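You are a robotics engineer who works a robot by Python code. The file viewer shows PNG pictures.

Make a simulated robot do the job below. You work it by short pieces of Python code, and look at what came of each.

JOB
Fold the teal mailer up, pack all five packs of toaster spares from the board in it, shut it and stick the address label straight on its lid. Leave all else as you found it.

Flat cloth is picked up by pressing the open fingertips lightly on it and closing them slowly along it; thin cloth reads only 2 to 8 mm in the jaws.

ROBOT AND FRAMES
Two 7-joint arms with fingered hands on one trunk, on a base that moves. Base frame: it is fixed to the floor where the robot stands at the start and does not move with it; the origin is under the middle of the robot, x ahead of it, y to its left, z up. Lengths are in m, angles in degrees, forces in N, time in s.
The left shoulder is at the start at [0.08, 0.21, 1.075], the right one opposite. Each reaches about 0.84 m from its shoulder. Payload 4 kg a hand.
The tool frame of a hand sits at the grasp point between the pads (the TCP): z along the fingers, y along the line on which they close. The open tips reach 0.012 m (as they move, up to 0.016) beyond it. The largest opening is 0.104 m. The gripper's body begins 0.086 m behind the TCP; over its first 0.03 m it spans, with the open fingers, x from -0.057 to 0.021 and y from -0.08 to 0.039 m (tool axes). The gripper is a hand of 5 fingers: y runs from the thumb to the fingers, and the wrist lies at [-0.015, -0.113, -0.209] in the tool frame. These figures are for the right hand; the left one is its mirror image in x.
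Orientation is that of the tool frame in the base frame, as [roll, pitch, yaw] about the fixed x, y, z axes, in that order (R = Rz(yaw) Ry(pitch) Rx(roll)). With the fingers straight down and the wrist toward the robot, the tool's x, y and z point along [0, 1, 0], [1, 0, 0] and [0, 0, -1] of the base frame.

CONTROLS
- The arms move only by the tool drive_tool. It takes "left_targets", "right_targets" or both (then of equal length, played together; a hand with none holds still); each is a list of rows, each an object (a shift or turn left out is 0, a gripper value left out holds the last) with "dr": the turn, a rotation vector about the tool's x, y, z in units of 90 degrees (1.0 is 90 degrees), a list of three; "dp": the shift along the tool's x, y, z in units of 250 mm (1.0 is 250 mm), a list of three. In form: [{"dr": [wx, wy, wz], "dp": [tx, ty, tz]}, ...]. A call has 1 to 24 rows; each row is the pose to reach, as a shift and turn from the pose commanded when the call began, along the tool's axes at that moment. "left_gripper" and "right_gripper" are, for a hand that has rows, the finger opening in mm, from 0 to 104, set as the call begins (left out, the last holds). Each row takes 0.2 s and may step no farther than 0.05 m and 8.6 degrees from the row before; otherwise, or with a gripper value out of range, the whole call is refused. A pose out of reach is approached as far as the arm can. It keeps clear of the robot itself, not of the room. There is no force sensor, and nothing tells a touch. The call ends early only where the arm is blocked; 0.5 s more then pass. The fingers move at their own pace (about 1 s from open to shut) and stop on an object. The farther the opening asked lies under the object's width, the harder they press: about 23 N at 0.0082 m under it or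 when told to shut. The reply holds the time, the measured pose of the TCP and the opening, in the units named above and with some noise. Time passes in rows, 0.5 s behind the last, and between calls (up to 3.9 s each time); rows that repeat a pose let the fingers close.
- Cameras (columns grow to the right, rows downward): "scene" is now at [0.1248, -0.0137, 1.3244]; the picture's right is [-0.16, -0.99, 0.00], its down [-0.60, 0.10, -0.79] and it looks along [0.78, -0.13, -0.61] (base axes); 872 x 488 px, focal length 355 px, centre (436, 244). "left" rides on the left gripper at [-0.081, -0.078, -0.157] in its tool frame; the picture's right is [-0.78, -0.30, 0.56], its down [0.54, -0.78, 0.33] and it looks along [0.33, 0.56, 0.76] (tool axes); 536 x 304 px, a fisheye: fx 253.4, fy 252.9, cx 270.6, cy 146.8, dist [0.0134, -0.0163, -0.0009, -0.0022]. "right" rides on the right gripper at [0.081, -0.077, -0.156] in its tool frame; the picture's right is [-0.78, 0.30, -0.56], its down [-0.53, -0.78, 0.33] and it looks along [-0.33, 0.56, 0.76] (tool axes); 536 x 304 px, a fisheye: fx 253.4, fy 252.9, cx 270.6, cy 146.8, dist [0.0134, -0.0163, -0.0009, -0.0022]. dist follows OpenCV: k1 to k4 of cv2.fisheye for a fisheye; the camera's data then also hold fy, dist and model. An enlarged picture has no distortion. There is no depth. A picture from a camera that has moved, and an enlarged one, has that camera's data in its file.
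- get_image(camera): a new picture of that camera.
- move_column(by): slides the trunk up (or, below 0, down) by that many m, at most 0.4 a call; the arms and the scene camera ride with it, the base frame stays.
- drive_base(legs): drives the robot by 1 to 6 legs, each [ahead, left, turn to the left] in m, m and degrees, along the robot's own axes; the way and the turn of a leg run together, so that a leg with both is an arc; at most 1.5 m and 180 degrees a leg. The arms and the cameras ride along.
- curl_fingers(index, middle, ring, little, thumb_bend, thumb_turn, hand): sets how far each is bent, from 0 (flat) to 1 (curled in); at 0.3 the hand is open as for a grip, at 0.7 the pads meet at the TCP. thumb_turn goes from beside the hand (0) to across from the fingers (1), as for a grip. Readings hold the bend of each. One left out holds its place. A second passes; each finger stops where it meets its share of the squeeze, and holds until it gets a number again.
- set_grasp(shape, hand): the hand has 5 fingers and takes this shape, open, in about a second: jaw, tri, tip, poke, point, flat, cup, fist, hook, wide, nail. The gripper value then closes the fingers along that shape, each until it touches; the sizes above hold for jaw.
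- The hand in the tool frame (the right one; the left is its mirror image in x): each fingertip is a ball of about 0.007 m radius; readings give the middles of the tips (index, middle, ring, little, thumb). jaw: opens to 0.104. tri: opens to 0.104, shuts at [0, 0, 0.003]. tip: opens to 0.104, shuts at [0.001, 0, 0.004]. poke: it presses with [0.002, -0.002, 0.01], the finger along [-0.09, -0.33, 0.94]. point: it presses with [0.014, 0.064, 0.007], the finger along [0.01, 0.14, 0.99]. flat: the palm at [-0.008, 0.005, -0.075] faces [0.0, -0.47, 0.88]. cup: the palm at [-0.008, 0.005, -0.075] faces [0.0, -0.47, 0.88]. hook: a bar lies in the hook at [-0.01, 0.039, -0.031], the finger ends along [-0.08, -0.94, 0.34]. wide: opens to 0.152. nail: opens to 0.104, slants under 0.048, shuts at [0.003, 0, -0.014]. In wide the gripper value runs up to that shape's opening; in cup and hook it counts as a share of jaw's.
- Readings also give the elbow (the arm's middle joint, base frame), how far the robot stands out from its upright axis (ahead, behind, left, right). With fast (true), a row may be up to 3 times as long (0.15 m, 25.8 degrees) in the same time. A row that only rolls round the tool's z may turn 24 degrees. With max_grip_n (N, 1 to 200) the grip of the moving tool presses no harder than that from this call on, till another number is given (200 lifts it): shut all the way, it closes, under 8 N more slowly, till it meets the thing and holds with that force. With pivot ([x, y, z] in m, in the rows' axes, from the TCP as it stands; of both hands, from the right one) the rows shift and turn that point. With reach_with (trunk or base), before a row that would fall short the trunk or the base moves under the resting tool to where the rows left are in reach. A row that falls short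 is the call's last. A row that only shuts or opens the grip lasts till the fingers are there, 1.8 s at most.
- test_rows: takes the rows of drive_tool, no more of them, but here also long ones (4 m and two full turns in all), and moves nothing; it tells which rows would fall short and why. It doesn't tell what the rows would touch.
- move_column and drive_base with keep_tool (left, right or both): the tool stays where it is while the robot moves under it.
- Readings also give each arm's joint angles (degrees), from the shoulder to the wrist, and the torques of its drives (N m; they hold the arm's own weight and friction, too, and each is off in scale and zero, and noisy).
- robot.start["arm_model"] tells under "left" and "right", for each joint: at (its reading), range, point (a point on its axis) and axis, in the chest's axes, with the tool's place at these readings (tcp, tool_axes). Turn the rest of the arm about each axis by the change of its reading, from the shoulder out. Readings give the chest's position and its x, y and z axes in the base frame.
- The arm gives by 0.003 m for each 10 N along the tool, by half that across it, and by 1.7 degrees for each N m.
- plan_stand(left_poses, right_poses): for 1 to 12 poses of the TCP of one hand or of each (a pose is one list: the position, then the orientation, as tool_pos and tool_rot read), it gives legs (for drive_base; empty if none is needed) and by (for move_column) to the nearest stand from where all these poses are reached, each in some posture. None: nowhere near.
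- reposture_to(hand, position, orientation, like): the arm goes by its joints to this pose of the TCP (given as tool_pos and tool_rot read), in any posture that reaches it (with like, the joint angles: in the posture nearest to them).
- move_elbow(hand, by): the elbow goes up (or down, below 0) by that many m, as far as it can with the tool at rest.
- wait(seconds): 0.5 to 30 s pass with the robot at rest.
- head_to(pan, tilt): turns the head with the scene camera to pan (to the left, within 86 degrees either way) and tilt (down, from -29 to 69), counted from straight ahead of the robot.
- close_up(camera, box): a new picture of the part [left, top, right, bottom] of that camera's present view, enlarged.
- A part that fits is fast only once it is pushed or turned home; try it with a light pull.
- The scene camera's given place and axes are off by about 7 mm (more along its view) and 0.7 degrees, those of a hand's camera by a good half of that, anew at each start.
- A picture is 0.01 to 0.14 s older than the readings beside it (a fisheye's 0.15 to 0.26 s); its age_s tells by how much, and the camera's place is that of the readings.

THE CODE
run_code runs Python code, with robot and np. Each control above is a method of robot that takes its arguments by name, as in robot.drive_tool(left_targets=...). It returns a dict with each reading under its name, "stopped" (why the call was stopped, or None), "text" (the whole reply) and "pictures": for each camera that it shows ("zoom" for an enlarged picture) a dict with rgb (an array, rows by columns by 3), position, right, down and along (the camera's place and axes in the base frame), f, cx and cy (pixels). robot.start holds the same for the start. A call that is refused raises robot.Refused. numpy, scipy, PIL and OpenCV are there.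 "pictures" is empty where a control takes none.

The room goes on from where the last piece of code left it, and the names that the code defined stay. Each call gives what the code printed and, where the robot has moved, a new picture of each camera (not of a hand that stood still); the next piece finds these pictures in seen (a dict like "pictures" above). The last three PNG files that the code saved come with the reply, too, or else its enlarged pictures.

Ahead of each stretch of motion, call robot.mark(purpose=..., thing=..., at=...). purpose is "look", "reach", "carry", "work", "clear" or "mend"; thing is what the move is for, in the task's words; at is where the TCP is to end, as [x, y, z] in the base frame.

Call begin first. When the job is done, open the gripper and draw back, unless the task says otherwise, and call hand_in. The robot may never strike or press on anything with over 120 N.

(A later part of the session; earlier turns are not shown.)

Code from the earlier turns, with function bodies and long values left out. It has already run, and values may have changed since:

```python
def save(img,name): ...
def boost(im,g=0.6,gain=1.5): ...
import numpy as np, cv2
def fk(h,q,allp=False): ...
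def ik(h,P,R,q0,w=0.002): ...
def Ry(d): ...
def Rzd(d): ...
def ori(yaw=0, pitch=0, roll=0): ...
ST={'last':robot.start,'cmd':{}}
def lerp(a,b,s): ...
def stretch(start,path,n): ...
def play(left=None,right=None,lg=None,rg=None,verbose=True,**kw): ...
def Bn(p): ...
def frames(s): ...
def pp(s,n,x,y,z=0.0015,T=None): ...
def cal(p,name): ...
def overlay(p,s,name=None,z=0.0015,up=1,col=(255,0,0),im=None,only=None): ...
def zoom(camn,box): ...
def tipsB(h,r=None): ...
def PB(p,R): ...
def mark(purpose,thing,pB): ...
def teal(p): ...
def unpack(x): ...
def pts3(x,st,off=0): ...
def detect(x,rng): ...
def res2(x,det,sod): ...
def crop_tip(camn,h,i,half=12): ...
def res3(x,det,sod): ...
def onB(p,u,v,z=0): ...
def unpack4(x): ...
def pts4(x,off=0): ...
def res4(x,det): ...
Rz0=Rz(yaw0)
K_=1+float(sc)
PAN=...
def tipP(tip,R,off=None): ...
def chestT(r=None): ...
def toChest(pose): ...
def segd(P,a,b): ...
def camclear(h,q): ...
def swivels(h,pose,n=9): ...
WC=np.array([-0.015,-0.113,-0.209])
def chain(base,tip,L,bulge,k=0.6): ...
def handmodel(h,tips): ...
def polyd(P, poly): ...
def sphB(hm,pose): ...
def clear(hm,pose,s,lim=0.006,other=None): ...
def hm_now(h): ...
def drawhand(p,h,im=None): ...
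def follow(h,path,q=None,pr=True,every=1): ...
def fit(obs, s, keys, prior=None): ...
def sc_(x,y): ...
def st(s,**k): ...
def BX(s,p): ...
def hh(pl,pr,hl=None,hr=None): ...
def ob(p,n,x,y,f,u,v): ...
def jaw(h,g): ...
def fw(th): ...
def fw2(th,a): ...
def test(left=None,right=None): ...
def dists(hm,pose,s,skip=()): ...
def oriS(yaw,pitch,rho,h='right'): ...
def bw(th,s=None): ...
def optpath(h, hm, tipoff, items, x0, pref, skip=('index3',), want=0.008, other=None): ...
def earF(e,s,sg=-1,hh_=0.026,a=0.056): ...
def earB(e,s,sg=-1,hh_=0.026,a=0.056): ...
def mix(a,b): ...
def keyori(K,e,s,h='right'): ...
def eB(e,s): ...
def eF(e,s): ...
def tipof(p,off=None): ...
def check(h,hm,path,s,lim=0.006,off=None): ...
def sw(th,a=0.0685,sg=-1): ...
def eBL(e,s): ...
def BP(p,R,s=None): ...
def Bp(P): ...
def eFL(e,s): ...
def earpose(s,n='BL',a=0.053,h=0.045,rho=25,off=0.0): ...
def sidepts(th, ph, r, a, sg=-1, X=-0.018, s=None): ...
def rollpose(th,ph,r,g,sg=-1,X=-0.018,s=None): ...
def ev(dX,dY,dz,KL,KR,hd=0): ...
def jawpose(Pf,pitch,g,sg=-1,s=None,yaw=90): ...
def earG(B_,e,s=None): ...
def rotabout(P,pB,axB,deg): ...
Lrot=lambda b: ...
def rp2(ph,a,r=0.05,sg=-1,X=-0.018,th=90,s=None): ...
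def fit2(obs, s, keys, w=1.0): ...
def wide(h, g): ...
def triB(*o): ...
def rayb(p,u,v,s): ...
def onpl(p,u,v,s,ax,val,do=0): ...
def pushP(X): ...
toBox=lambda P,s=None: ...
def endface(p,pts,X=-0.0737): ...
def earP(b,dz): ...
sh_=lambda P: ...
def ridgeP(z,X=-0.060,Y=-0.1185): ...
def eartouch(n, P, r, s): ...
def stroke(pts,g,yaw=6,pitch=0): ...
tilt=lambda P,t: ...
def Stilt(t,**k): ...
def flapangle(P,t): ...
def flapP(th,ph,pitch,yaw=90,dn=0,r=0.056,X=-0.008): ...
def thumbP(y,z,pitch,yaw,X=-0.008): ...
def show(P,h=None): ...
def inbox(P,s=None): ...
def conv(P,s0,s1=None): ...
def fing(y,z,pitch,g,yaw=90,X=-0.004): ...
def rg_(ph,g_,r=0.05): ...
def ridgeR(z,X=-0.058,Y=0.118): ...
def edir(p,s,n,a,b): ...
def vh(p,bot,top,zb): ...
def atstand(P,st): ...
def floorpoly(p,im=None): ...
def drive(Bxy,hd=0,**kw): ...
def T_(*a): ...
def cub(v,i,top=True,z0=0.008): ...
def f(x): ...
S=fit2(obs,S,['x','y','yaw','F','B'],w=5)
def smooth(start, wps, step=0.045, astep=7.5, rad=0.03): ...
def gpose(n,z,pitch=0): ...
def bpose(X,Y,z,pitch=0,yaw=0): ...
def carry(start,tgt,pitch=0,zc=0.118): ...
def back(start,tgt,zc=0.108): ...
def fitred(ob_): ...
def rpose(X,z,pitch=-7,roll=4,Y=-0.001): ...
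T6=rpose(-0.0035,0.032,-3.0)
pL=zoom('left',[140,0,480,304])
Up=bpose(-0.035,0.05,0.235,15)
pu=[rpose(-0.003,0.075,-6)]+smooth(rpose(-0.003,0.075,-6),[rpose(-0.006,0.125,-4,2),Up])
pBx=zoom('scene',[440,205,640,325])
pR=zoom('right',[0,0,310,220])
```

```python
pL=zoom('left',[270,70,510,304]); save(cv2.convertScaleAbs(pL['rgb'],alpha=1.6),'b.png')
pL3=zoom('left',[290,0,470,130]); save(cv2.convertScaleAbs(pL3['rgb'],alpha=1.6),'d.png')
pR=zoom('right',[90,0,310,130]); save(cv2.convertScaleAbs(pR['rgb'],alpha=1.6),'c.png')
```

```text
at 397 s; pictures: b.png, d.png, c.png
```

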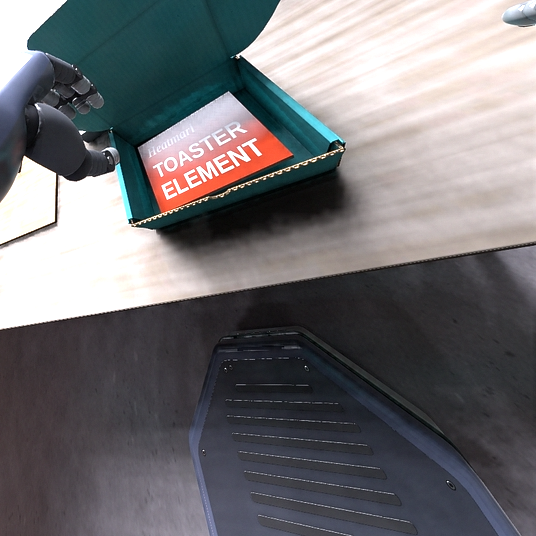

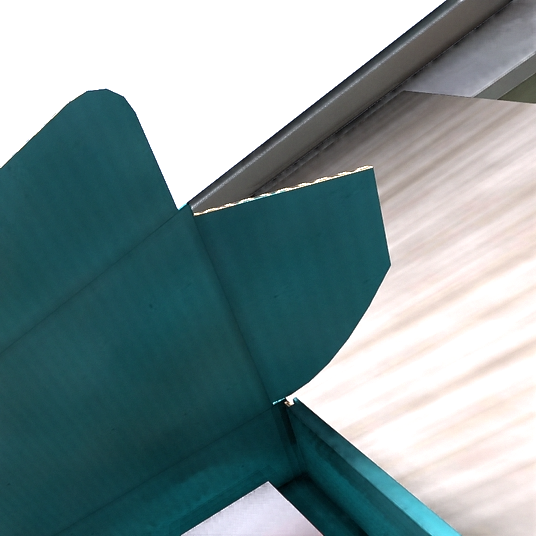

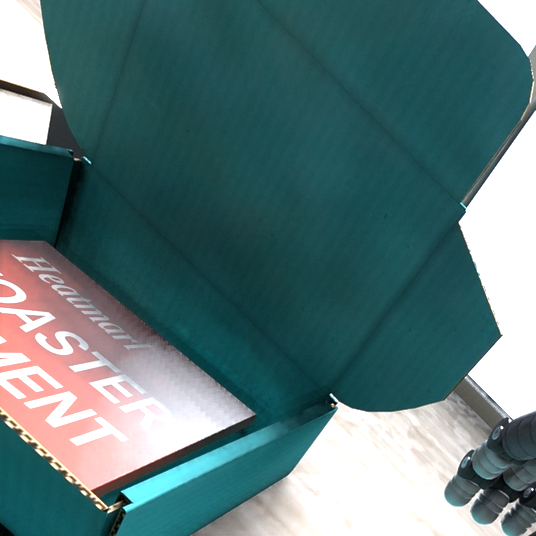

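```python
obs=[ob(pBx,'R',-0.0785,-0.204,-1,778,324),ob(pBx,'R',-0.0785,-0.1245,-1,711,423),ob(pBx,'F',-0.1555,-0.1215,0,768,333),ob(pBx,'R',0.0785,-0.204,-1,650,50),
ob(pBx,'L',-0.0785,0.204,-1,136,344),ob(pBx,'L',-0.0785,0.1245,-1,128,444),ob(pBx,'F',-0.1555,0.1215,0,147,353),
ob(pL,'F',-0.1555,0.1215,0,133,225),ob(pL,'F',-0.1555,-0.1215,0,343,148),ob(pL,'B',0.158,-0.1215,0,238,56),
ob(pL3,'lid',0.308,-0.113,1,191,205),ob(pL3,'WR',0.277,-0.183,1,373,168),ob(pL3,'WR',0.222,-0.183,1,391,266),ob(pL3,'B',0.158,-0.1215,0,287,400),
ob(pR,'lid',0.308,-0.113,1,465,211),ob(pR,'WR',0.277,-0.183,1,500,335),ob(pR,'WR',0.222,-0.183,1,446,400),ob(pR,'F',-0.1555,-0.1215,0,108,510),ob(pR,'B',0.158,0.1215,0,85,159)]
S1=fit2(obs,S,['x','y','yaw','F','B','lid','WR'],w=2)
for nm,a in [('FR',[(pBx,556,137),(pL,227,91),(pL3,268,481),(pR,256,413)]),('FL',[(pBx,169,177),(pL,137,148),(pR,46,241)]),('NR',[(pL,293,155)])]:
    P=triB(*a)[0] if len(a)>1 else onB(*a[0],0.037); print(nm,np.round(toBox(P,S1),4))
S=S1
pA=cal(robot.get_image(camera='left')['pictures']['left'],'left'); save(overlay(pA,S,up=2,only=['lid','WL','WR','T','F']),'a.png')
pR2=zoom('right',[90,0,310,130]); save(overlay(pR2,S,only=['lid','WL','WR','T','F']),'c.png')
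```

```text
{'x': 0.0247, 'y': 0.1666, 'yaw': 0.8124, 'F': 87.4468, 'B': 86.8687, 'lid': -2.4335, 'WR': 16.1542} res mm [-0.1 -0.6 -1.   2.6 -0.3  0.3  0.5 -2.   0.3 -1.1  0.1  0.9  0.6 -0.5  0.2 -0.4  0.9  0.6 -1.4 -0.3 -0.9  1.5 -0.4 -0.8  0.6 -0.   0.5 -0.6 -0.2  0.4  1.9
  0.6 -2.2  1.6  0.6 -0.7  0.1 -2. ] off [-0.3  1.2  0.7  0.2  0.4 -0.1 -0.7  0.2]
FR [ 0.06   -0.0849  0.0398]
FL [0.0503 0.0983 0.0286]
NR [-0.0585 -0.0916  0.037 ]
at 397 s; pictures: a.png, c.png
```

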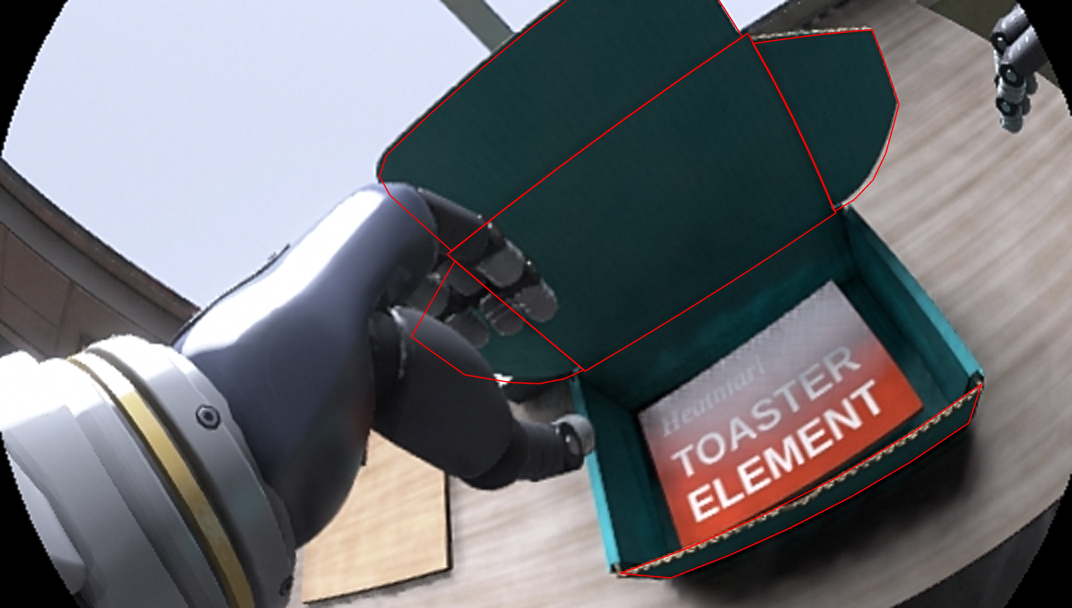

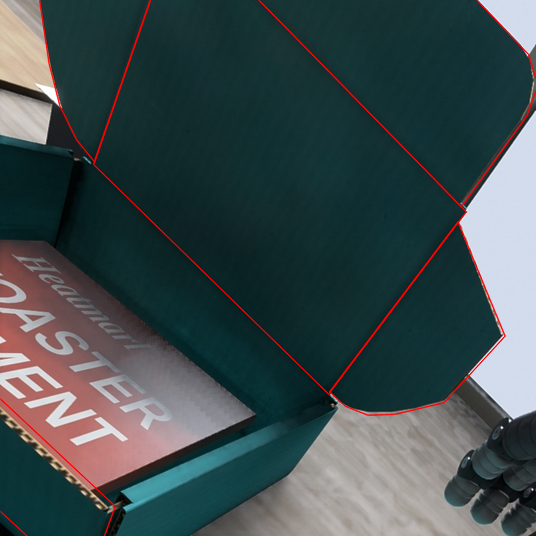

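```python
print(K_,{n:(PAN[n][1],np.round(PAN[n][3],4).tolist()) for n in ('lid','T','WL')})
XL=PAN['lid'][1][0]; XT=PAN['T'][1][0]; YW=PAN['WL'][1][1]
def lidS(al,T=None,Wg=None,s=None):
    s=dict(s or S); s['lid']=180-al-s['B']
    if T is not None: s['T']=T
    if Wg is not None: s['WL']=s['WR']=Wg
    return s
def tuckP(al,T,pitch,Y=0.01,sd=0.052):
    s=lidS(al,T); p=pp(s,'T',XT+sd,Y,0); R=Rzd(S['yaw'])@ori(0,pitch); return PB(p-R@np.array([0,0,0.0035]),R)
def wingP(sg,al,Wg,ph,psi=40,u=0.108,d=0.042,back=0.0,alh=None):
    n='WL' if sg>0 else 'WR'; p=pp(lidS(al,None,Wg),n,XL+u,sg*(YW+d),0)
    Rw=frames(lidS(al if alh is None else alh,None,ph))[n][0]; U,D,N=Rw[:,0],sg*Rw[:,1],Rw[:,2]
    z=-(np.sin(np.radians(psi))*U+np.cos(np.radians(psi))*D); y=-N; R=np.c_[np.cross(y,z),y,z]
    return PB(p-z*(0.0035+back),R)
R0=np.r_[Bn(np.r_[ST['last']['robot x, y, heading'][:2],0.76])[:2],0]
def ikat(h,P,stnd,dz,q0):
    p,R=Bp(P); return ik(h,*toChest(PB(p-(np.r_[stnd,dz]-R0),R)),q0,w=0.0005)
def bk(yaw=78,tilt=25):
    R=Rzd(yaw)@Ry(0)@np.eye(3); z=np.array([np.cos(np.radians(yaw))*np.cos(np.radians(tilt)),np.sin(np.radians(yaw))*np.cos(np.radians(tilt)),-np.sin(np.radians(tilt))]); y=np.array([np.sin(np.radians(yaw)),-np.cos(np.radians(yaw)),0]); return np.c_[np.cross(y,z),y,z]
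keys={'left':[('tuck0',tuckP(95.6,0,12)),('tuck50',tuckP(98,50,50)),('tuck108',tuckP(102,108,80)),('wing0',wingP(1,95,0,8)),('wing50',wingP(1,95,50,50)),('wing95',wingP(1,93,97,62)),('wingEnd',wingP(1,48,97,62)),('wingOut',wingP(1,48,97,62,back=0.035)),('push',bpose(-0.08,-0.05,0.14,40)),('push2',bpose(-0.06,-0.05,0.09,20))],
'right':[('wing0',wingP(-1,95,16,22)),('wing50',wingP(-1,95,50,50)),('wing95',wingP(-1,93,97,62)),('wingEnd',wingP(-1,48,97,62)),('wingOut',wingP(-1,48,97,62,back=0.035)),('back',PB(*BP(np.array([0.045,-0.125,0.062]),bk())))]}
for stnd,dz in [((-0.565,0.158),0.0),((-0.565,0.158),0.10)]:
    print(stnd,dz)
    for h in keys:
        q=np.array(ST['last'][h+'_joint angles'],float)
        for nm,P in keys[h]:
            q,e,a=ikat(h,P,stnd,dz,q); pts=fk(h,q,True)[2]
            print('  ',h,nm,np.round(q),f'e{e*1000:.0f} a{a:.0f} cam{camclear(h,q):.3f}','elbow',np.round(pts[3],2),'wrist',np.round(pts[5],2))
```

```text
0.9889194931457458 {'lid': ((0.15624927991702783, 0.0), [[0.1562, 0.1117], [0.3046, 0.1117], [0.3046, -0.1117], [0.1562, -0.1117]]), 'T': ((0.3045872038888897, 0.0), [[0.3046, 0.1078], [0.358, 0.1068], [0.3708, 0.1019], [0.3768, 0.089], [0.3768, -0.089], [0.3708, -0.1019], [0.358, -0.1068], [0.3046, -0.1078]]), 'WL': ((0.0, 0.11174790272546928), [[0.1582, 0.1117], [0.1612, 0.1286], [0.1711, 0.1464], [0.1879, 0.1612], [0.2195, 0.181], [0.2739, 0.181], [0.2977, 0.1117]])}
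(-0.565, 0.158) 0.0
   left tuck0 [ -0.  89. -47.  55.  27. -86.  37.] e0 a0 cam0.116 elbow [ 0.38  0.22 -0.02] wrist [0.54 0.04 0.16]
   left tuck50 [ 19.  83. -82.  92.  -1. -74.  80.] e0 a0 cam0.116 elbow [ 0.35  0.32 -0.04] wrist [0.42 0.03 0.01]
   left tuck108 [ 19.  57. -89.  84. -63. -70. 104.] e0 a0 cam0.116 elbow [ 0.31  0.31 -0.16] wrist [ 0.42  0.03 -0.16]
   left wing0 [ 36.  69. -47.  64.  74. -65.  39.] e0 a0 cam0.116 elbow [ 0.29  0.38 -0.12] wrist [0.55 0.32 0.02]
   left wing50 [ 34.  67. -61.  94.  25. -82. 109.] e0 a0 cam0.116 elbow [ 0.29  0.38 -0.12] wrist [0.45 0.17 0.03]
   left wing95 [ 23.  66. -61.  95.  11. -96. 122.] e0 a0 cam0.116 elbow [ 0.32  0.33 -0.13] wrist [0.44 0.1  0.02]
   left wingEnd [ 53.  19. -93. 100. -77. -58. 161.] e0 a0 cam0.116 elbow [ 0.12  0.3  -0.28] wrist [ 0.33  0.09 -0.22]
   left wingOut [  73.   19. -113.  106.  -79.  -58.  161.] e0 a0 cam0.116 elbow [ 0.09  0.31 -0.28] wrist [ 0.3   0.11 -0.22]
   left push [  81.  -43. -111.  106.  -65.  -41.   19.] e0 a0 cam0.116 elbow [ 0.03  0.01 -0.22] wrist [ 0.29 -0.03 -0.08]
   left push2 [  94.  -56. -110.   97.  -59.  -53.    3.] e0 a0 cam0.116 elbow [ 0.07 -0.04 -0.17] wrist [ 0.35 -0.03 -0.06]
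   right wing0 [ 45.  90. -85.  78.  80. -41.  76.] e0 a0 cam0.116 elbow [ 0.27 -0.44 -0.  ] wrist [ 0.52 -0.26  0.02]
   right wing50 [ 37.  86. -81.  92.  39. -71. 125.] e0 a0 cam0.116 elbow [ 0.3  -0.41 -0.02] wrist [ 0.46 -0.15  0.03]
   right wing95 [ 23.  75. -71.  93.  20. -93. 131.] e0 a0 cam0.116 elbow [ 0.34 -0.34 -0.08] wrist [ 0.44 -0.08  0.02]
   right wingEnd [ 46.  22. -91.  98. -75. -61. 161.] e0 a0 cam0.116 elbow [ 0.14 -0.31 -0.28] wrist [ 0.33 -0.08 -0.22]
   right wingOut [  68.   16. -109.  105.  -80.  -56.  159.] e0 a0 cam0.116 elbow [ 0.09 -0.3  -0.29] wrist [ 0.3  -0.09 -0.22]
   right back [  48.   79. -112.   75.   19.    9.  136.] e0 a0 cam0.116 elbow [ 0.26 -0.44 -0.05] wrist [ 0.49 -0.28 -0.17]
(-0.565, 0.158) 0.1
   left tuck0 [  4.  77. -53.  62.  24. -79.  44.] e0 a0 cam0.116 elbow [ 0.37  0.24 -0.08] wrist [0.54 0.04 0.06]
   left tuck50 [ 19.  66. -85.  90. -20. -70.  84.] e0 a0 cam0.116 elbow [ 0.33  0.32 -0.12] wrist [ 0.42  0.03 -0.09]
   left tuck108 [ 17.  44. -87.  70. -80. -68. 117.] e0 a0 cam0.116 elbow [ 0.27  0.29 -0.21] wrist [ 0.42  0.03 -0.26]
   left wing0 [ 42.  65. -66.  62.  85. -49.  32.] e0 a0 cam0.116 elbow [ 0.27  0.4  -0.13] wrist [ 0.55  0.32 -0.08]
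   left wing50 [ 37.  52. -66.  93.  12. -71. 108.] e0 a0 cam0.116 elbow [ 0.25  0.36 -0.19] wrist [ 0.45  0.17 -0.07]
   left wing95 [ 22.  45. -59.  93.  -7. -85. 119.] e0 a0 cam0.116 elbow [ 0.26  0.3  -0.22] wrist [ 0.44  0.1  -0.08]
   left wingEnd [ 62.  10. -98.  88. -90. -52. 171.] e7 a5 cam0.116 elbow [ 0.09  0.27 -0.29] wrist [ 0.33  0.09 -0.29]
   left wingOut [  91.   13. -129.   94.  -90.  -55.  171.] e7 a5 cam0.116 elbow [ 0.06  0.29 -0.29] wrist [ 0.3   0.1  -0.29]
   left push [  78.  -24. -111.   97.  -71.  -41.   47.] e0 a0 cam0.116 elbow [ 0.04  0.1  -0.28] wrist [ 0.29 -0.03 -0.18]
   left push2 [  90.  -44. -102.   90.  -56.  -42.   14.] e0 a0 cam0.116 elbow [ 0.06  0.   -0.22] wrist [ 0.35 -0.03 -0.16]
   right wing0 [ 45.  76. -88.  76.  68. -34.  75.] e0 a0 cam0.116 elbow [ 0.27 -0.43 -0.07] wrist [ 0.52 -0.26 -0.08]
   right wing50 [ 36.  59. -74.  91.  16. -69. 116.] e0 a0 cam0.116 elbow [ 0.27 -0.38 -0.16] wrist [ 0.46 -0.15 -0.07]
   right wing95 [ 20.  49. -63.  91.  -4. -85. 122.] e0 a0 cam0.116 elbow [ 0.28 -0.3  -0.2 ] wrist [ 0.44 -0.08 -0.08]
   right wingEnd [ 51.  10. -90.  86. -90. -53. 171.] e7 a5 cam0.116 elbow [ 0.1  -0.27 -0.3 ] wrist [ 0.33 -0.08 -0.29]
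   right wingOut [  82.   12. -122.   92.  -90.  -55.  171.] e7 a5 cam0.116 elbow [ 0.07 -0.29 -0.29] wrist [ 0.3  -0.09 -0.29]
   right back [ 47.  55. -98.  61. -25.  16. 154.] e0 a0 cam0.116 elbow [ 0.23 -0.41 -0.17] wrist [ 0.49 -0.28 -0.27]
at 397 s; pictures: none, as the robot has not moved
```

```python
def notip(hm):
    idx=[i for i,n in enumerate(hm[2]) if not (n.endswith('3') and (i+1==len(hm[2]) or hm[2][i+1]!=n or hm[2][i+2]!=n))]
    return (hm[0][idx],hm[1][idx],[hm[2][i] for i in idx])
HL,HR=notip(jaw('left',2)),notip(jaw('right',2))
for psi,u,d in [(40,0.108,0.042),(40,0.103,0.05),(50,0.106,0.048)]:
  print(psi,u,d)
  for al,Wg,ph,alh in [(95,0,8,None),(95,50,50,None),(93,96,66,None),(70,96,66,75),(48,94,64,60),(48,94,64,48)]:
    PL_,PR_=wingP(1,al,Wg,ph,psi,u,d,alh=alh),wingP(-1,al,Wg,ph,psi,u,d,alh=alh)
    q,e,a=ikat('left',PL_,(-0.565,0.158),0,np.array([30,50,-70,95,-20,-80,130.]))
    print('  ',al,Wg,ph,alh,clear(HL,PL_,lidS(al,57,Wg),0.008,other=(HR,PR_)),np.round(q),'wrist',np.round(toBox(Bn(PL_[0]+PL_[1]@(WC*[-1,1,1]))),3))
for al,T,p in [(95.6,0,12),(98,50,50),(102,108,80),(102,108,88)]:
    print(T,p,clear(HL,tuckP(al,T,p),lidS(al,T),0.008))
```

```text
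40 0.108 0.042
   95 0 8 None WL:ring3:8 [ 41.  75. -60.  64.  85. -58.  40.] wrist [-0.033  0.309  0.324]
   95 50 50 None  [ 33.  65. -58.  94.  23. -83. 106.] wrist [-0.134  0.163  0.333]
   93 96 66 None WL:thumb3:2 [  19.   64.  -58.   93.    5. -100.  122.] wrist [-0.151  0.074  0.326]
   70 96 66 75 WL:thumb3:2 [ 25.  42. -67. 107. -25. -88. 128.] wrist [-0.223  0.074  0.235]
   48 94 64 60 WL:thumb3:2 [ 43.  19. -81. 107. -58. -64. 140.] wrist [-0.261  0.083  0.138]
   48 94 64 48 WL:thumb3:2 [ 46.   8. -78. 100. -85. -49. 159.] wrist [-0.257  0.083  0.088]
40 0.103 0.05
   95 0 8 None  [ 42.  75. -61.  64.  86. -57.  39.] wrist [-0.034  0.317  0.319]
   95 50 50 None  [ 34.  63. -57.  96.  22. -83. 105.] wrist [-0.14   0.168  0.328]
   93 96 66 None WL:thumb3:2 [  19.   62.  -58.   95.    4. -101.  122.] wrist [-0.159  0.073  0.321]
   70 96 66 75 WL:thumb3:2 [ 25.  39. -66. 108. -28. -87. 128.] wrist [-0.229  0.073  0.228]
   48 94 64 60 WL:thumb3:2 [ 45.  18. -84. 106. -60. -63. 142.] wrist [-0.264  0.082  0.129]
   48 94 64 48 WL:thumb3:2 [ 53.  12. -89.  99. -83. -54. 162.] wrist [-0.26   0.082  0.079]
50 0.106 0.048
   95 0 8 None  [ 39.  80. -63.  63.  81. -62.  41.] wrist [-0.027  0.291  0.35 ]
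   95 50 50 None  [ 34.  79. -68.  89.  37. -86. 109.] wrist [-0.117  0.151  0.358]
   93 96 66 None WL:thumb3:3 HAND wrist-wrist:11 [  18.   73.  -62.   88.   18. -105.  122.] wrist [-0.133  0.064  0.351]
   70 96 66 75 WL:thumb3:3 HAND wrist-wrist:11 [ 21.  48. -63. 106. -17. -99. 122.] wrist [-0.214  0.064  0.264]
   48 94 64 60 WL:thumb3:3 [ 35.  27. -78. 109. -46. -78. 131.] wrist [-0.259  0.072  0.168]
   48 94 64 48 WL:thumb3:3 [ 43.  19. -85. 104. -66. -66. 145.] wrist [-0.263  0.072  0.118]
0 12 T:little3:5
50 50 T:little3:8
108 80 T:thumb3:4
108 88 T:thumb3:7
at 397 s; pictures: none, as the robot has not moved
```

```python
mark('reach','tuck flap of the mailer',Bn(tuckP(95.6,0,12)[0]))
r=drive((-0.562,0.158),0.8,keep_tool='left')
print(r['left_joint angles'],r['right_joint angles'])
pA=zoom('scene',[300,70,590,320]); save(overlay(pA,S),'a.png')
```

```text
None robot B [-0.5644  0.1601  0.    ] 0.95
left [ 2.9  3.5 -2.3]
right [ 4.5 -0.5  0.1]
[20.3, 85.6, -64.8, 100.3, 38.2, -98.8, 63.8] [96.4, 72.1, -77.6, 98.2, 99.1, -50.3, -29.2]
at 402 s; pictures: scene, right, a.png
```

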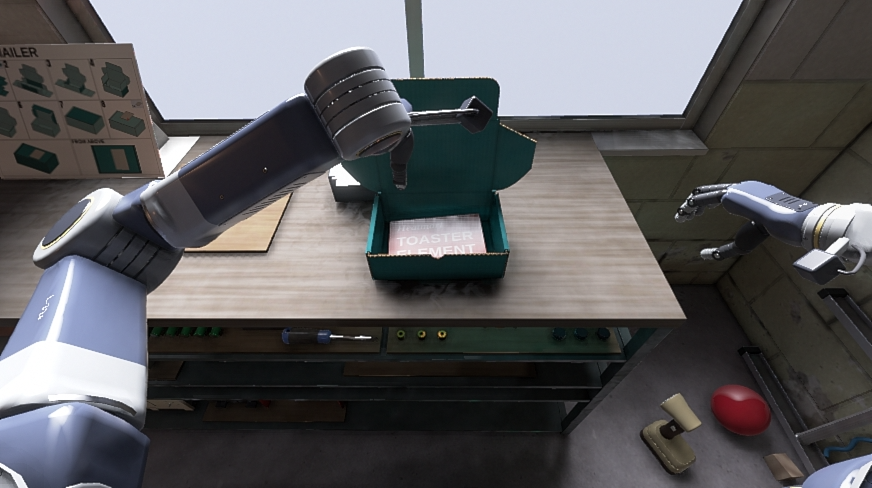

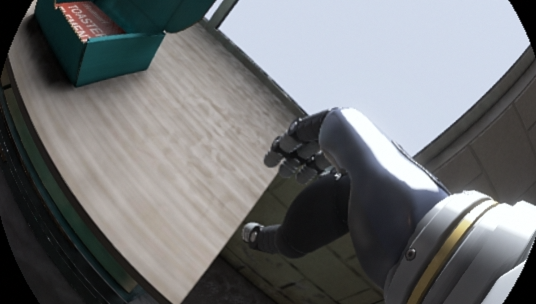

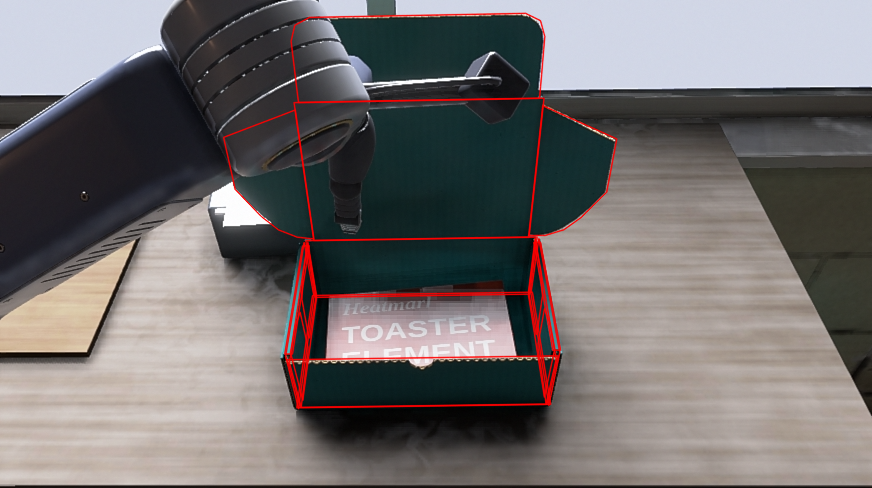

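```python
R0=np.r_[Bn(np.r_[ST['last']['robot x, y, heading'][:2],0.76])[:2],0]
ST['cmd']['right']=(ST['cmd']['right'][0]+Rz0@np.array([0.004,-0.0005,0]),ST['cmd']['right'][1])
ST['cmd']['left']=(ST['cmd']['left'][0]+Rz0@np.array([0.001,0.003,-0.001]),ST['cmd']['left'][1])
al0=180-S['B']-S['lid']; print(al0)
K0=tuckP(al0,0,12); q,_=inbox(K0); print(q)
pl=smooth(ST['cmd']['left'],[bpose(0.02,0.02,0.325,18),bpose(q[0]-0.007,0.01,0.328,14),K0],rad=0.025)
PSI,UU,DD=40,0.105,0.046
WRpre=wingP(-1,al0,16,22,PSI,UU,DD,back=0.075)
pr=smooth(ST['cmd']['right'],[WRpre])
check('left',jaw('left',44),pl,S,0.01,off=False); check('right',jaw('right',44),pr,S,0.02,off=False)
follow('left',pl,every=3); follow('right',pr,every=3); test(left=pl,right=pr); print(len(pl),len(pr))
```

```text
95.56481420749552
[0.1006 0.01   0.2828]
0 [ 22.  94. -70.  97.  46. -92.  67.] e0 cam0.116 elbow [-0.22  0.5   0.33]
3 [  9. 100. -64.  68.  45. -87.  51.] e0 cam0.116 elbow [-0.2   0.44  0.36]
6 [  3.  94. -60.  55.  40. -82.  44.] e0 cam0.116 elbow [-0.19  0.4   0.32]
0 [ 92.  67. -71.  98.  91. -56. -21.] e0 cam0.116 elbow [-0.5  -0.32  0.18]
3 [ 73.  64. -58.  95.  76. -66.  11.] e0 cam0.116 elbow [-0.42 -0.31  0.17]
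6 [ 60.  69. -56.  89.  71. -66.  39.] e0 cam0.116 elbow [-0.35 -0.3   0.19]
9 [ 49.  75. -56.  81.  70. -66.  60.] e0 cam0.116 elbow [-0.3  -0.28  0.22]
10 [ 48.  76. -56.  80.  71. -65.  62.] e0 cam0.116 elbow [-0.3  -0.28  0.22]
every row is in reach
left fingertips at the last pose, as now bent (base frame): [[0.756, 0.228, 1.044], [0.748, 0.243, 1.044], [0.74, 0.258, 1.048], [0.732, 0.27, 1.06], [0.698, 0.202, 1.031]]
right fingertips at the last pose, as now bent (base frame): [[0.83, 0.014, 0.997], [0.83, 0.002, 0.985], [0.832, -0.012, 0.975], [0.835, -0.031, 0.971], [0.766, 0.001, 0.999]]
7 11
at 402 s; pictures: scene
```

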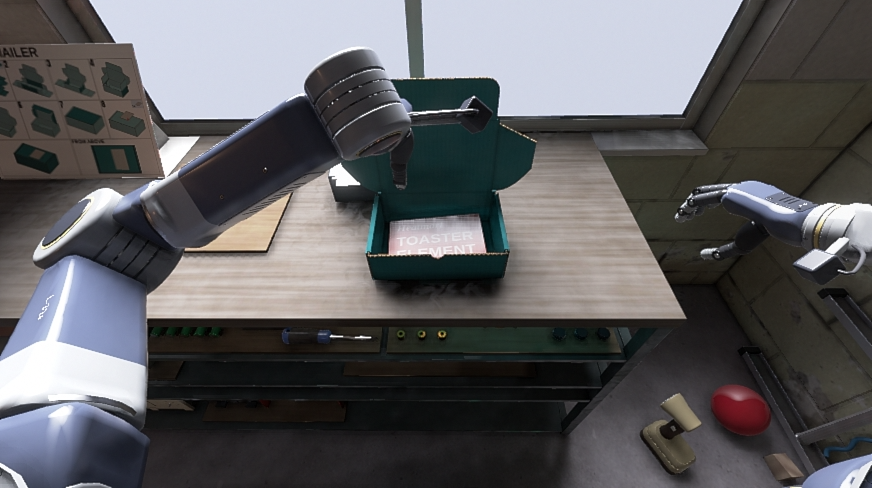

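```python
pl=smooth(ST['cmd']['left'],[bpose(0.02,0.02,0.328,18),bpose(q[0]-0.007,0.01,0.332,14),K0],step=0.028,rad=0.025); print(len(pl))
check('left',jaw('left',44),stretch(ST['cmd']['left'],pl,33),S,0.008,off=False)
mark('reach','tuck flap of the mailer',Bn(K0[0]))
r=play(left=pl,right=pr,lg=40,rg=40,tol=0.01,max_grip_n=200)
print([np.round(toBox(t),4) for t in tipsB('left')])
pL=zoom('left',[170,70,370,270]); save(overlay(pL,S,im=boost(pL['rgb']),only=['T']),'b.png')
```

```text
10
left err mm (bench axes) [ 2.9  1.3 -1.8] deg 0.7 gap 0.0408 q [2.8, 94.8, -61.2, 55.2, 40.2, -82.1, 44.3]
right err mm (bench axes) [-0.  -0.8  0.6] deg 0.1 gap 0.0388 q [56.0, 92.3, -78.8, 80.7, 90.5, -47.1, 65.8]
[array([0.1304, 0.0062, 0.2824]), array([0.1312, 0.0225, 0.2829]), array([0.1298, 0.0393, 0.2872]), array([0.1305, 0.0536, 0.2996]), array([0.0773, 0.0109, 0.2722])]
at 405 s; pictures: scene, right, left, b.png
```

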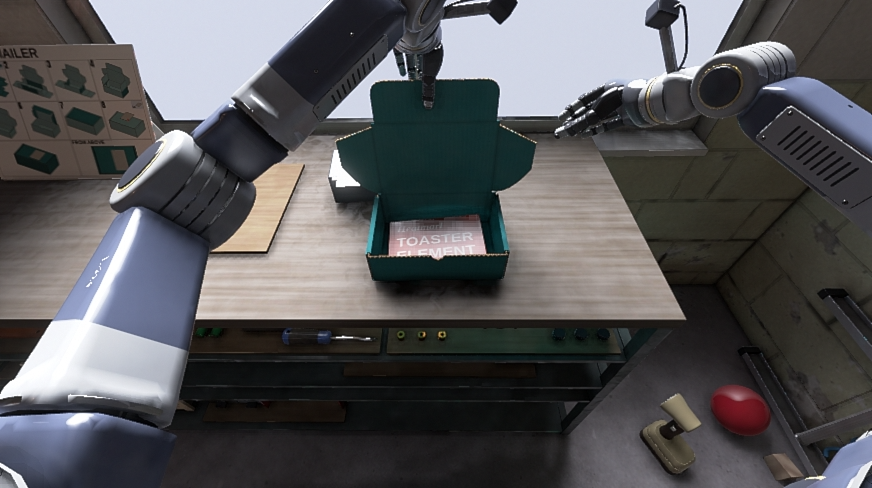

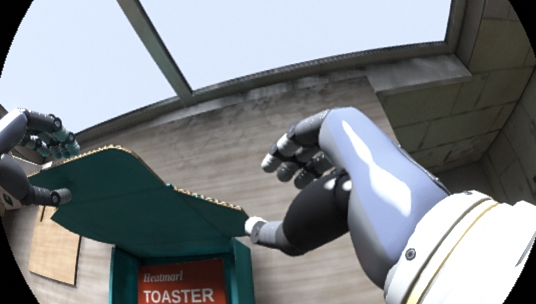

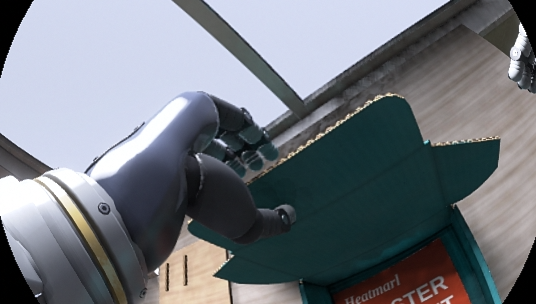

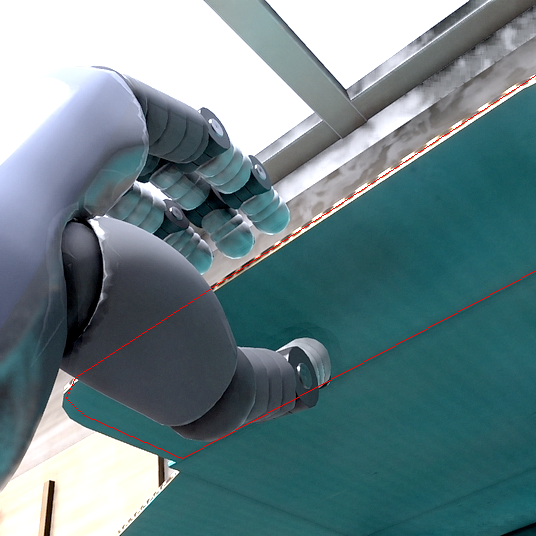

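```python
r=play(left=[K0],lg=0,tol=0.01)
mark('work','tuck flap of the mailer, folded in',Bn(tuckP(102,108,86)[0]))
pt=[tuckP(94,4,19),tuckP(93,10,26),tuckP(93.5,18,33),tuckP(95,27,40),tuckP(96,36,46)]
r=play(left=pt,tol=0.008)
s_=lidS(96,36)
pR=zoom('right',[0,80,270,304]); save(overlay(pR,s_,im=boost(pR['rgb']),only=['T','lid','WR','R1']),'c.png')
pL=zoom('left',[250,20,520,304]); save(overlay(pL,s_,im=boost(pL['rgb']),only=['T','lid','WR','R1']),'b.png')
```

```text
left err mm (bench axes) [ 2.9  1.3 -1.9] deg 0.7 gap 0.0012 q [2.8, 94.8, -61.1, 55.1, 40.2, -82.1, 44.2]
left err mm (bench axes) [0.2 0.3 2.3] deg 1.0 gap 0.0 q [15.4, 83.9, -76.2, 90.3, 5.3, -76.0, 73.1]
at 409 s; pictures: scene, left, c.png, b.png
```

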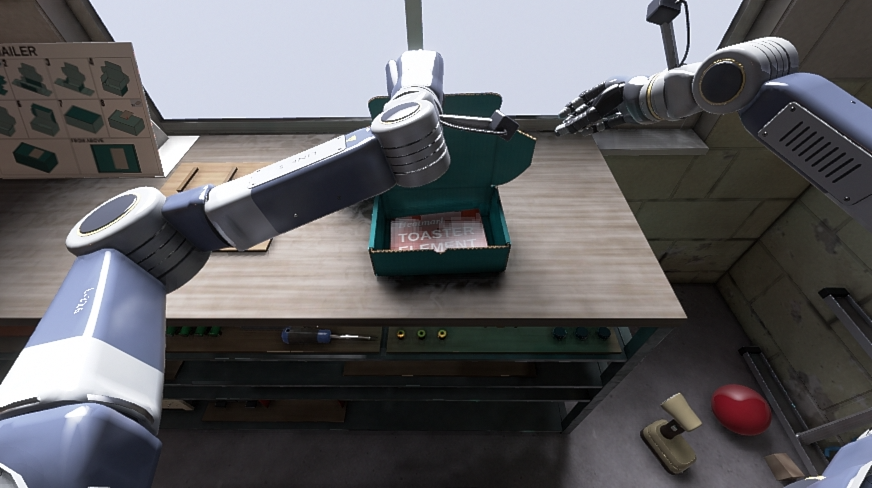

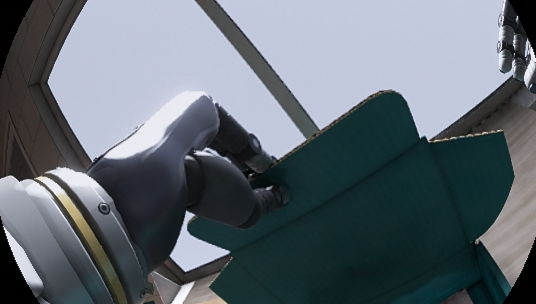

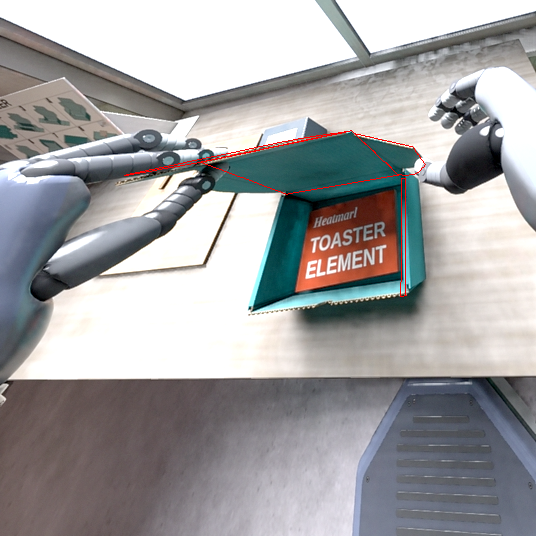

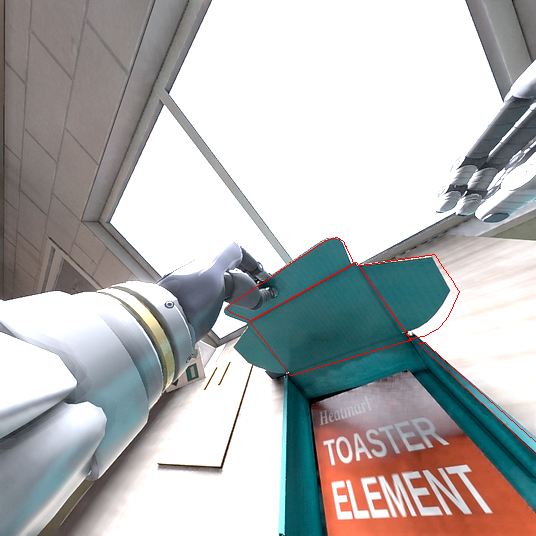

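```python
pBx=zoom('scene',[355,160,545,290]); save(boost(pBx['rgb']),'a.png')
pR=zoom('right',[20,150,260,304]); save(boost(pR['rgb']),'c.png')
pL=zoom('left',[360,70,520,260]); save(boost(pL['rgb']),'b.png')
```

```text
at 409 s; pictures: a.png, c.png, b.png
```

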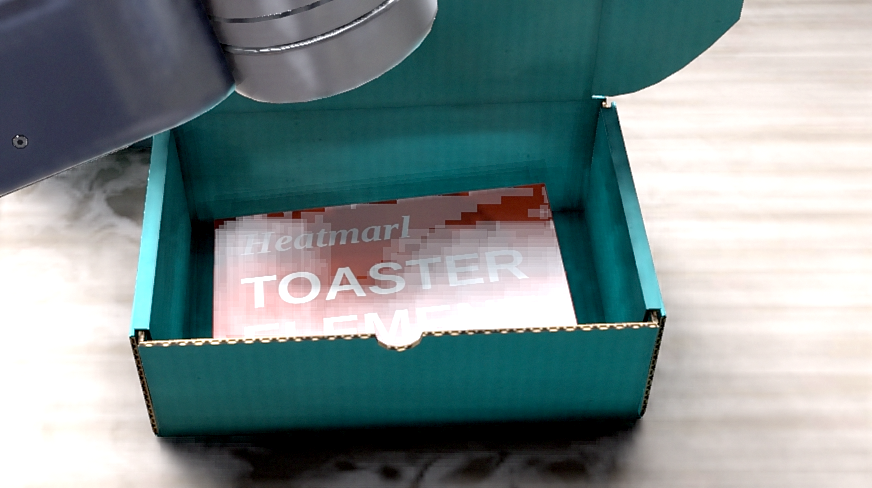

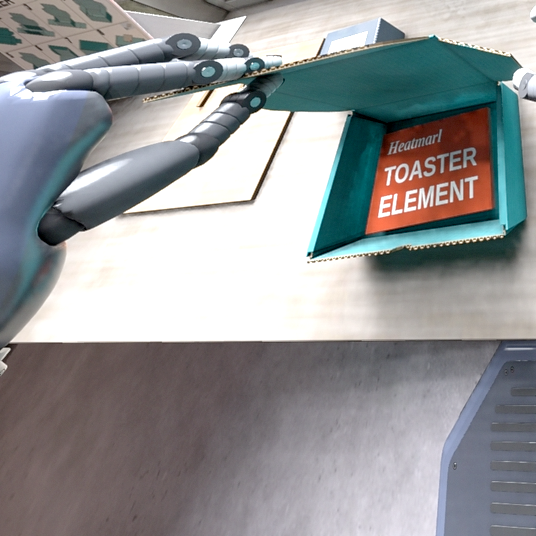

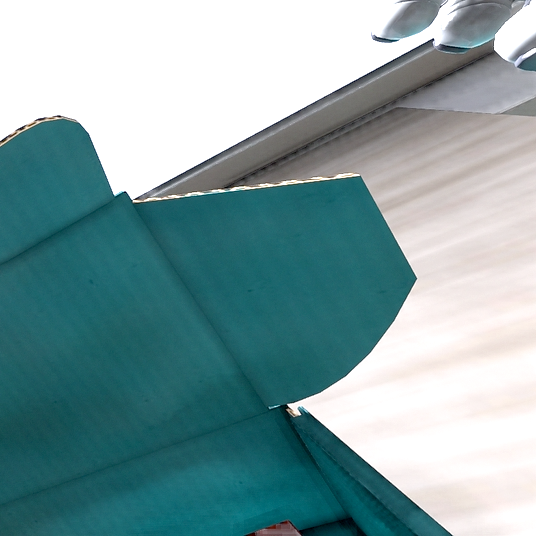

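```python
obs=[ob(pBx,'R',-0.0785,-0.204,-1,665,315),ob(pBx,'R',-0.0785,-0.1245,-1,645,414),ob(pBx,'F',-0.1555,-0.1215,0,657,324),ob(pBx,'R',0.0785,-0.204,-1,615,105),ob(pBx,'B',0.158,-0.1215,0,607,97),
ob(pBx,'L',-0.0785,0.204,-1,130,337),ob(pBx,'L',-0.0785,0.1245,-1,153,432),ob(pBx,'F',-0.1555,0.1215,0,140,345),
ob(pL,'lid',0.308,-0.113,1,126,192),ob(pL,'WR',0.277,-0.183,1,360,177),ob(pL,'WR',0.222,-0.183,1,417,278),ob(pL,'B',0.158,-0.1215,0,286,405),ob(pL,'T',0.375,-0.103,1,76,122),
ob(pR,'F',-0.1555,0.1215,0,308,261),ob(pR,'F',-0.1555,-0.1215,0,504,236),ob(pR,'lid',0.308,-0.113,1,435,37)]
S1=fit2(obs,lidS(96,36),['x','y','yaw','ry','F','B','lid','WR','T'],w=2); print(180-S1['B']-S1['lid'])
```

```text
{'x': 0.0326, 'y': 0.1653, 'yaw': 2.5526, 'ry': 0.4474, 'F': 86.0621, 'B': 86.2265, 'lid': 3.7184, 'WR': 17.0939, 'T': 34.8269} res mm [ 0.5 -0.8 -0.2  1.7  0.4  0.8  0.3 -1.6 -0.6 -0.2 -0.3 -1.8  0.4  2.  -0.5  0.   0.1  0.9 -0.3 -1.3  0.6  0.4  0.4 -0.9 -0.6  0.7  0.3 -0.1 -0.4 -0.4 -0.3
 -0. ] off [ 0.1 -0.5 -0.8  0.6  1.3  1.4]
90.05513285561453
at 409 s; pictures: none, as the robot has not moved
```

```python
S=dict(S1,ry=0)
pt=[tuckP(93,47,48),tuckP(96,59,53),tuckP(98.5,71,61),tuckP(100.5,82,69),tuckP(101.5,92,77),tuckP(102,101,83),tuckP(102,108,88)]
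follow('left',pt,every=3); check('left',HL,pt[-1:],lidS(102,108),0.01,off=False)
r=play(left=pt,tol=0.008)
s_=lidS(102,108)
pR=zoom('right',[0,120,260,290]); save(overlay(pR,s_,im=boost(pR['rgb']),only=['T','lid','WR','R1','F']),'c.png')
pA=zoom('scene',[300,90,590,310]); save(overlay(pA,s_,only=['T','lid','WR','WL','F']),'a.png')
```

```text
0 [ 15.  80. -77.  92.  -1. -78.  76.] e0 cam0.116 elbow [-0.21  0.47  0.25]
3 [ 16.  66. -85.  89. -40. -72.  91.] e0 cam0.116 elbow [-0.23  0.47  0.18]
6 [ 14.  54. -86.  75. -75. -72. 111.] e0 cam0.116 elbow [-0.26  0.45  0.13]
left 0 [0.091 0.178 0.22 ] T:thumb3:7
left err mm (bench axes) [-1.4  0.2  1.2] deg 0.8 gap 0.0 q [13.4, 67.8, -103.5, 75.5, -59.4, -84.1, 116.0]
at 411 s; pictures: scene, left, c.png, a.png
```

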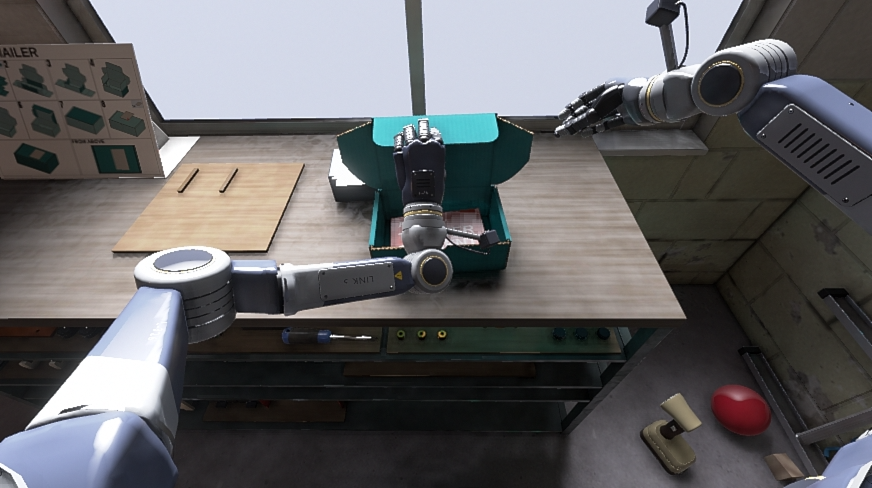

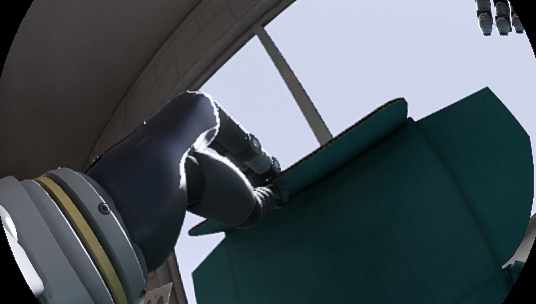

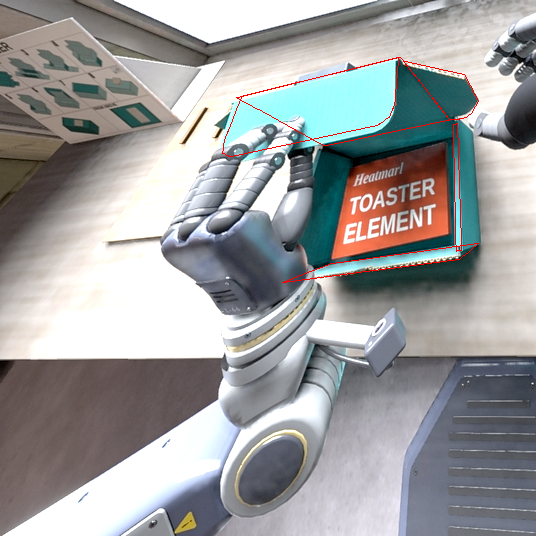

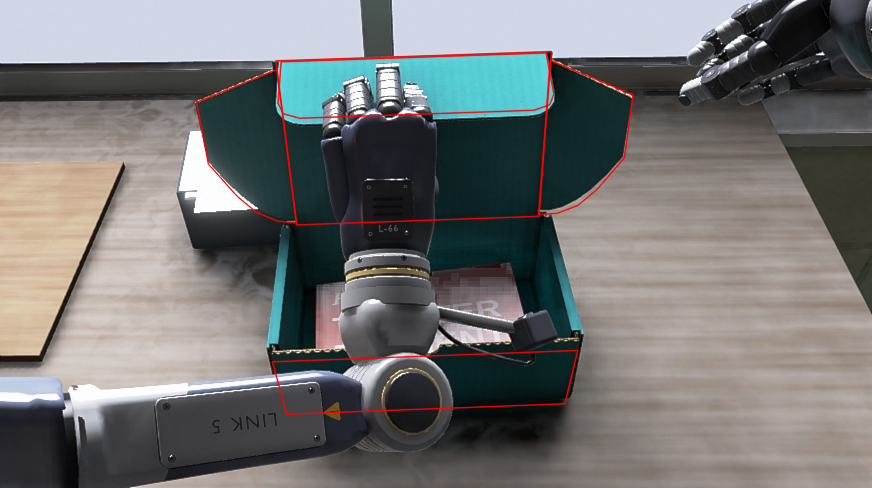

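```python
a_=tuckP(98,72,66); b_=(a_[0]-0.05*a_[1][:,2]+[0,0,0.008],a_[1])
WLpre=wingP(1,96,2,10,PSI,UU,DD,back=0.07)
mid=PB(*BP(np.array([0.005,0.19,0.262]),lerp((np.zeros(3),inbox(b_)[1]),(np.zeros(3),inbox(WLpre)[1]),0.7)[1]))
pl=[tuckP(101,96,81),tuckP(100,84,73),a_]+smooth(a_,[b_,mid,WLpre],step=0.04)
print(len(pl),inbox(b_)[0],inbox(WLpre)[0])
check('left',jaw('left',40),pl[2:],lidS(96,57),0.012,off=False); follow('left',pl,every=3); test(left=pl)
```

```text
17 [0.0078 0.01   0.2794] [0.0874 0.2132 0.2325]
left 0 [0.086 0.178 0.251] T:little3:4
left 1 [0.067 0.177 0.263] T:index3:6
0 [ 16.  66. -96.  82. -54. -78. 107.] e0 cam0.116 elbow [-0.23  0.47  0.19]
3 [ 16.  64. -79.  96. -36. -74.  81.] e0 cam0.116 elbow [-0.24  0.47  0.17]
6 [ 26.  59. -65. 111. -13. -73.  69.] e0 cam0.116 elbow [-0.27  0.5   0.15]
9 [ 39.  61. -53. 110.  23. -71.  61.] e0 cam0.116 elbow [-0.3   0.54  0.15]
12 [ 47.  66. -47.  95.  55. -70.  52.] e0 cam0.116 elbow [-0.32  0.58  0.18]
15 [ 40.  73. -45.  66.  75. -70.  41.] e0 cam0.116 elbow [-0.28  0.56  0.21]
16 [ 40.  75. -46.  62.  77. -70.  40.] e0 cam0.116 elbow [-0.28  0.56  0.22]
every row is in reach
left fingertips at the last pose, as now bent (base frame): [[0.619, 0.385, 0.994], [0.611, 0.395, 0.984], [0.599, 0.403, 0.97], [0.589, 0.418, 0.969], [0.607, 0.381, 0.991]]
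at 411 s; pictures: scene
```

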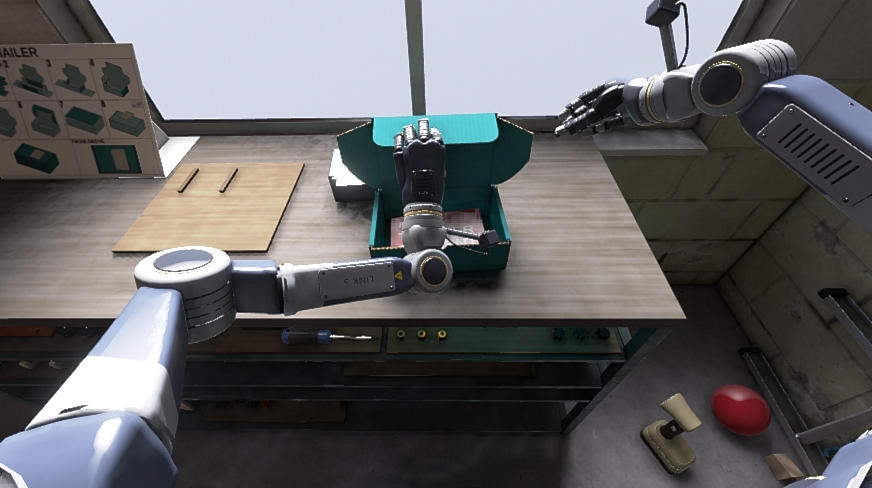

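```python
mark('clear','tuck flap of the mailer',Bn(b_[0]))
r=play(left=pl[:6],lg=40,tol=0.01,verbose=False)
mark('reach','left wing of the lid',Bn(WLpre[0]))
r=play(left=pl[6:],tol=0.01)
pA=zoom('scene',[320,85,560,215]); save(cv2.convertScaleAbs(pA['rgb'],alpha=1.4),'a.png')
pBx=zoom('scene',[355,170,545,290]); save(boost(pBx['rgb']),'b.png')
pR=zoom('right',[60,150,270,290]); pL=zoom('left',[250,130,480,290]); save(np.hstack([boost(pL['rgb']),boost(pR['rgb'])]),'c.png')
```

```text
left err mm (bench axes) [ 0.3 -0.3 -1.8] deg 0.6 gap 0.0411 q [42.8, 77.9, -53.2, 63.7, 83.0, -66.3, 42.0]
at 415 s; pictures: scene, left, a.png, b.png, c.png
```

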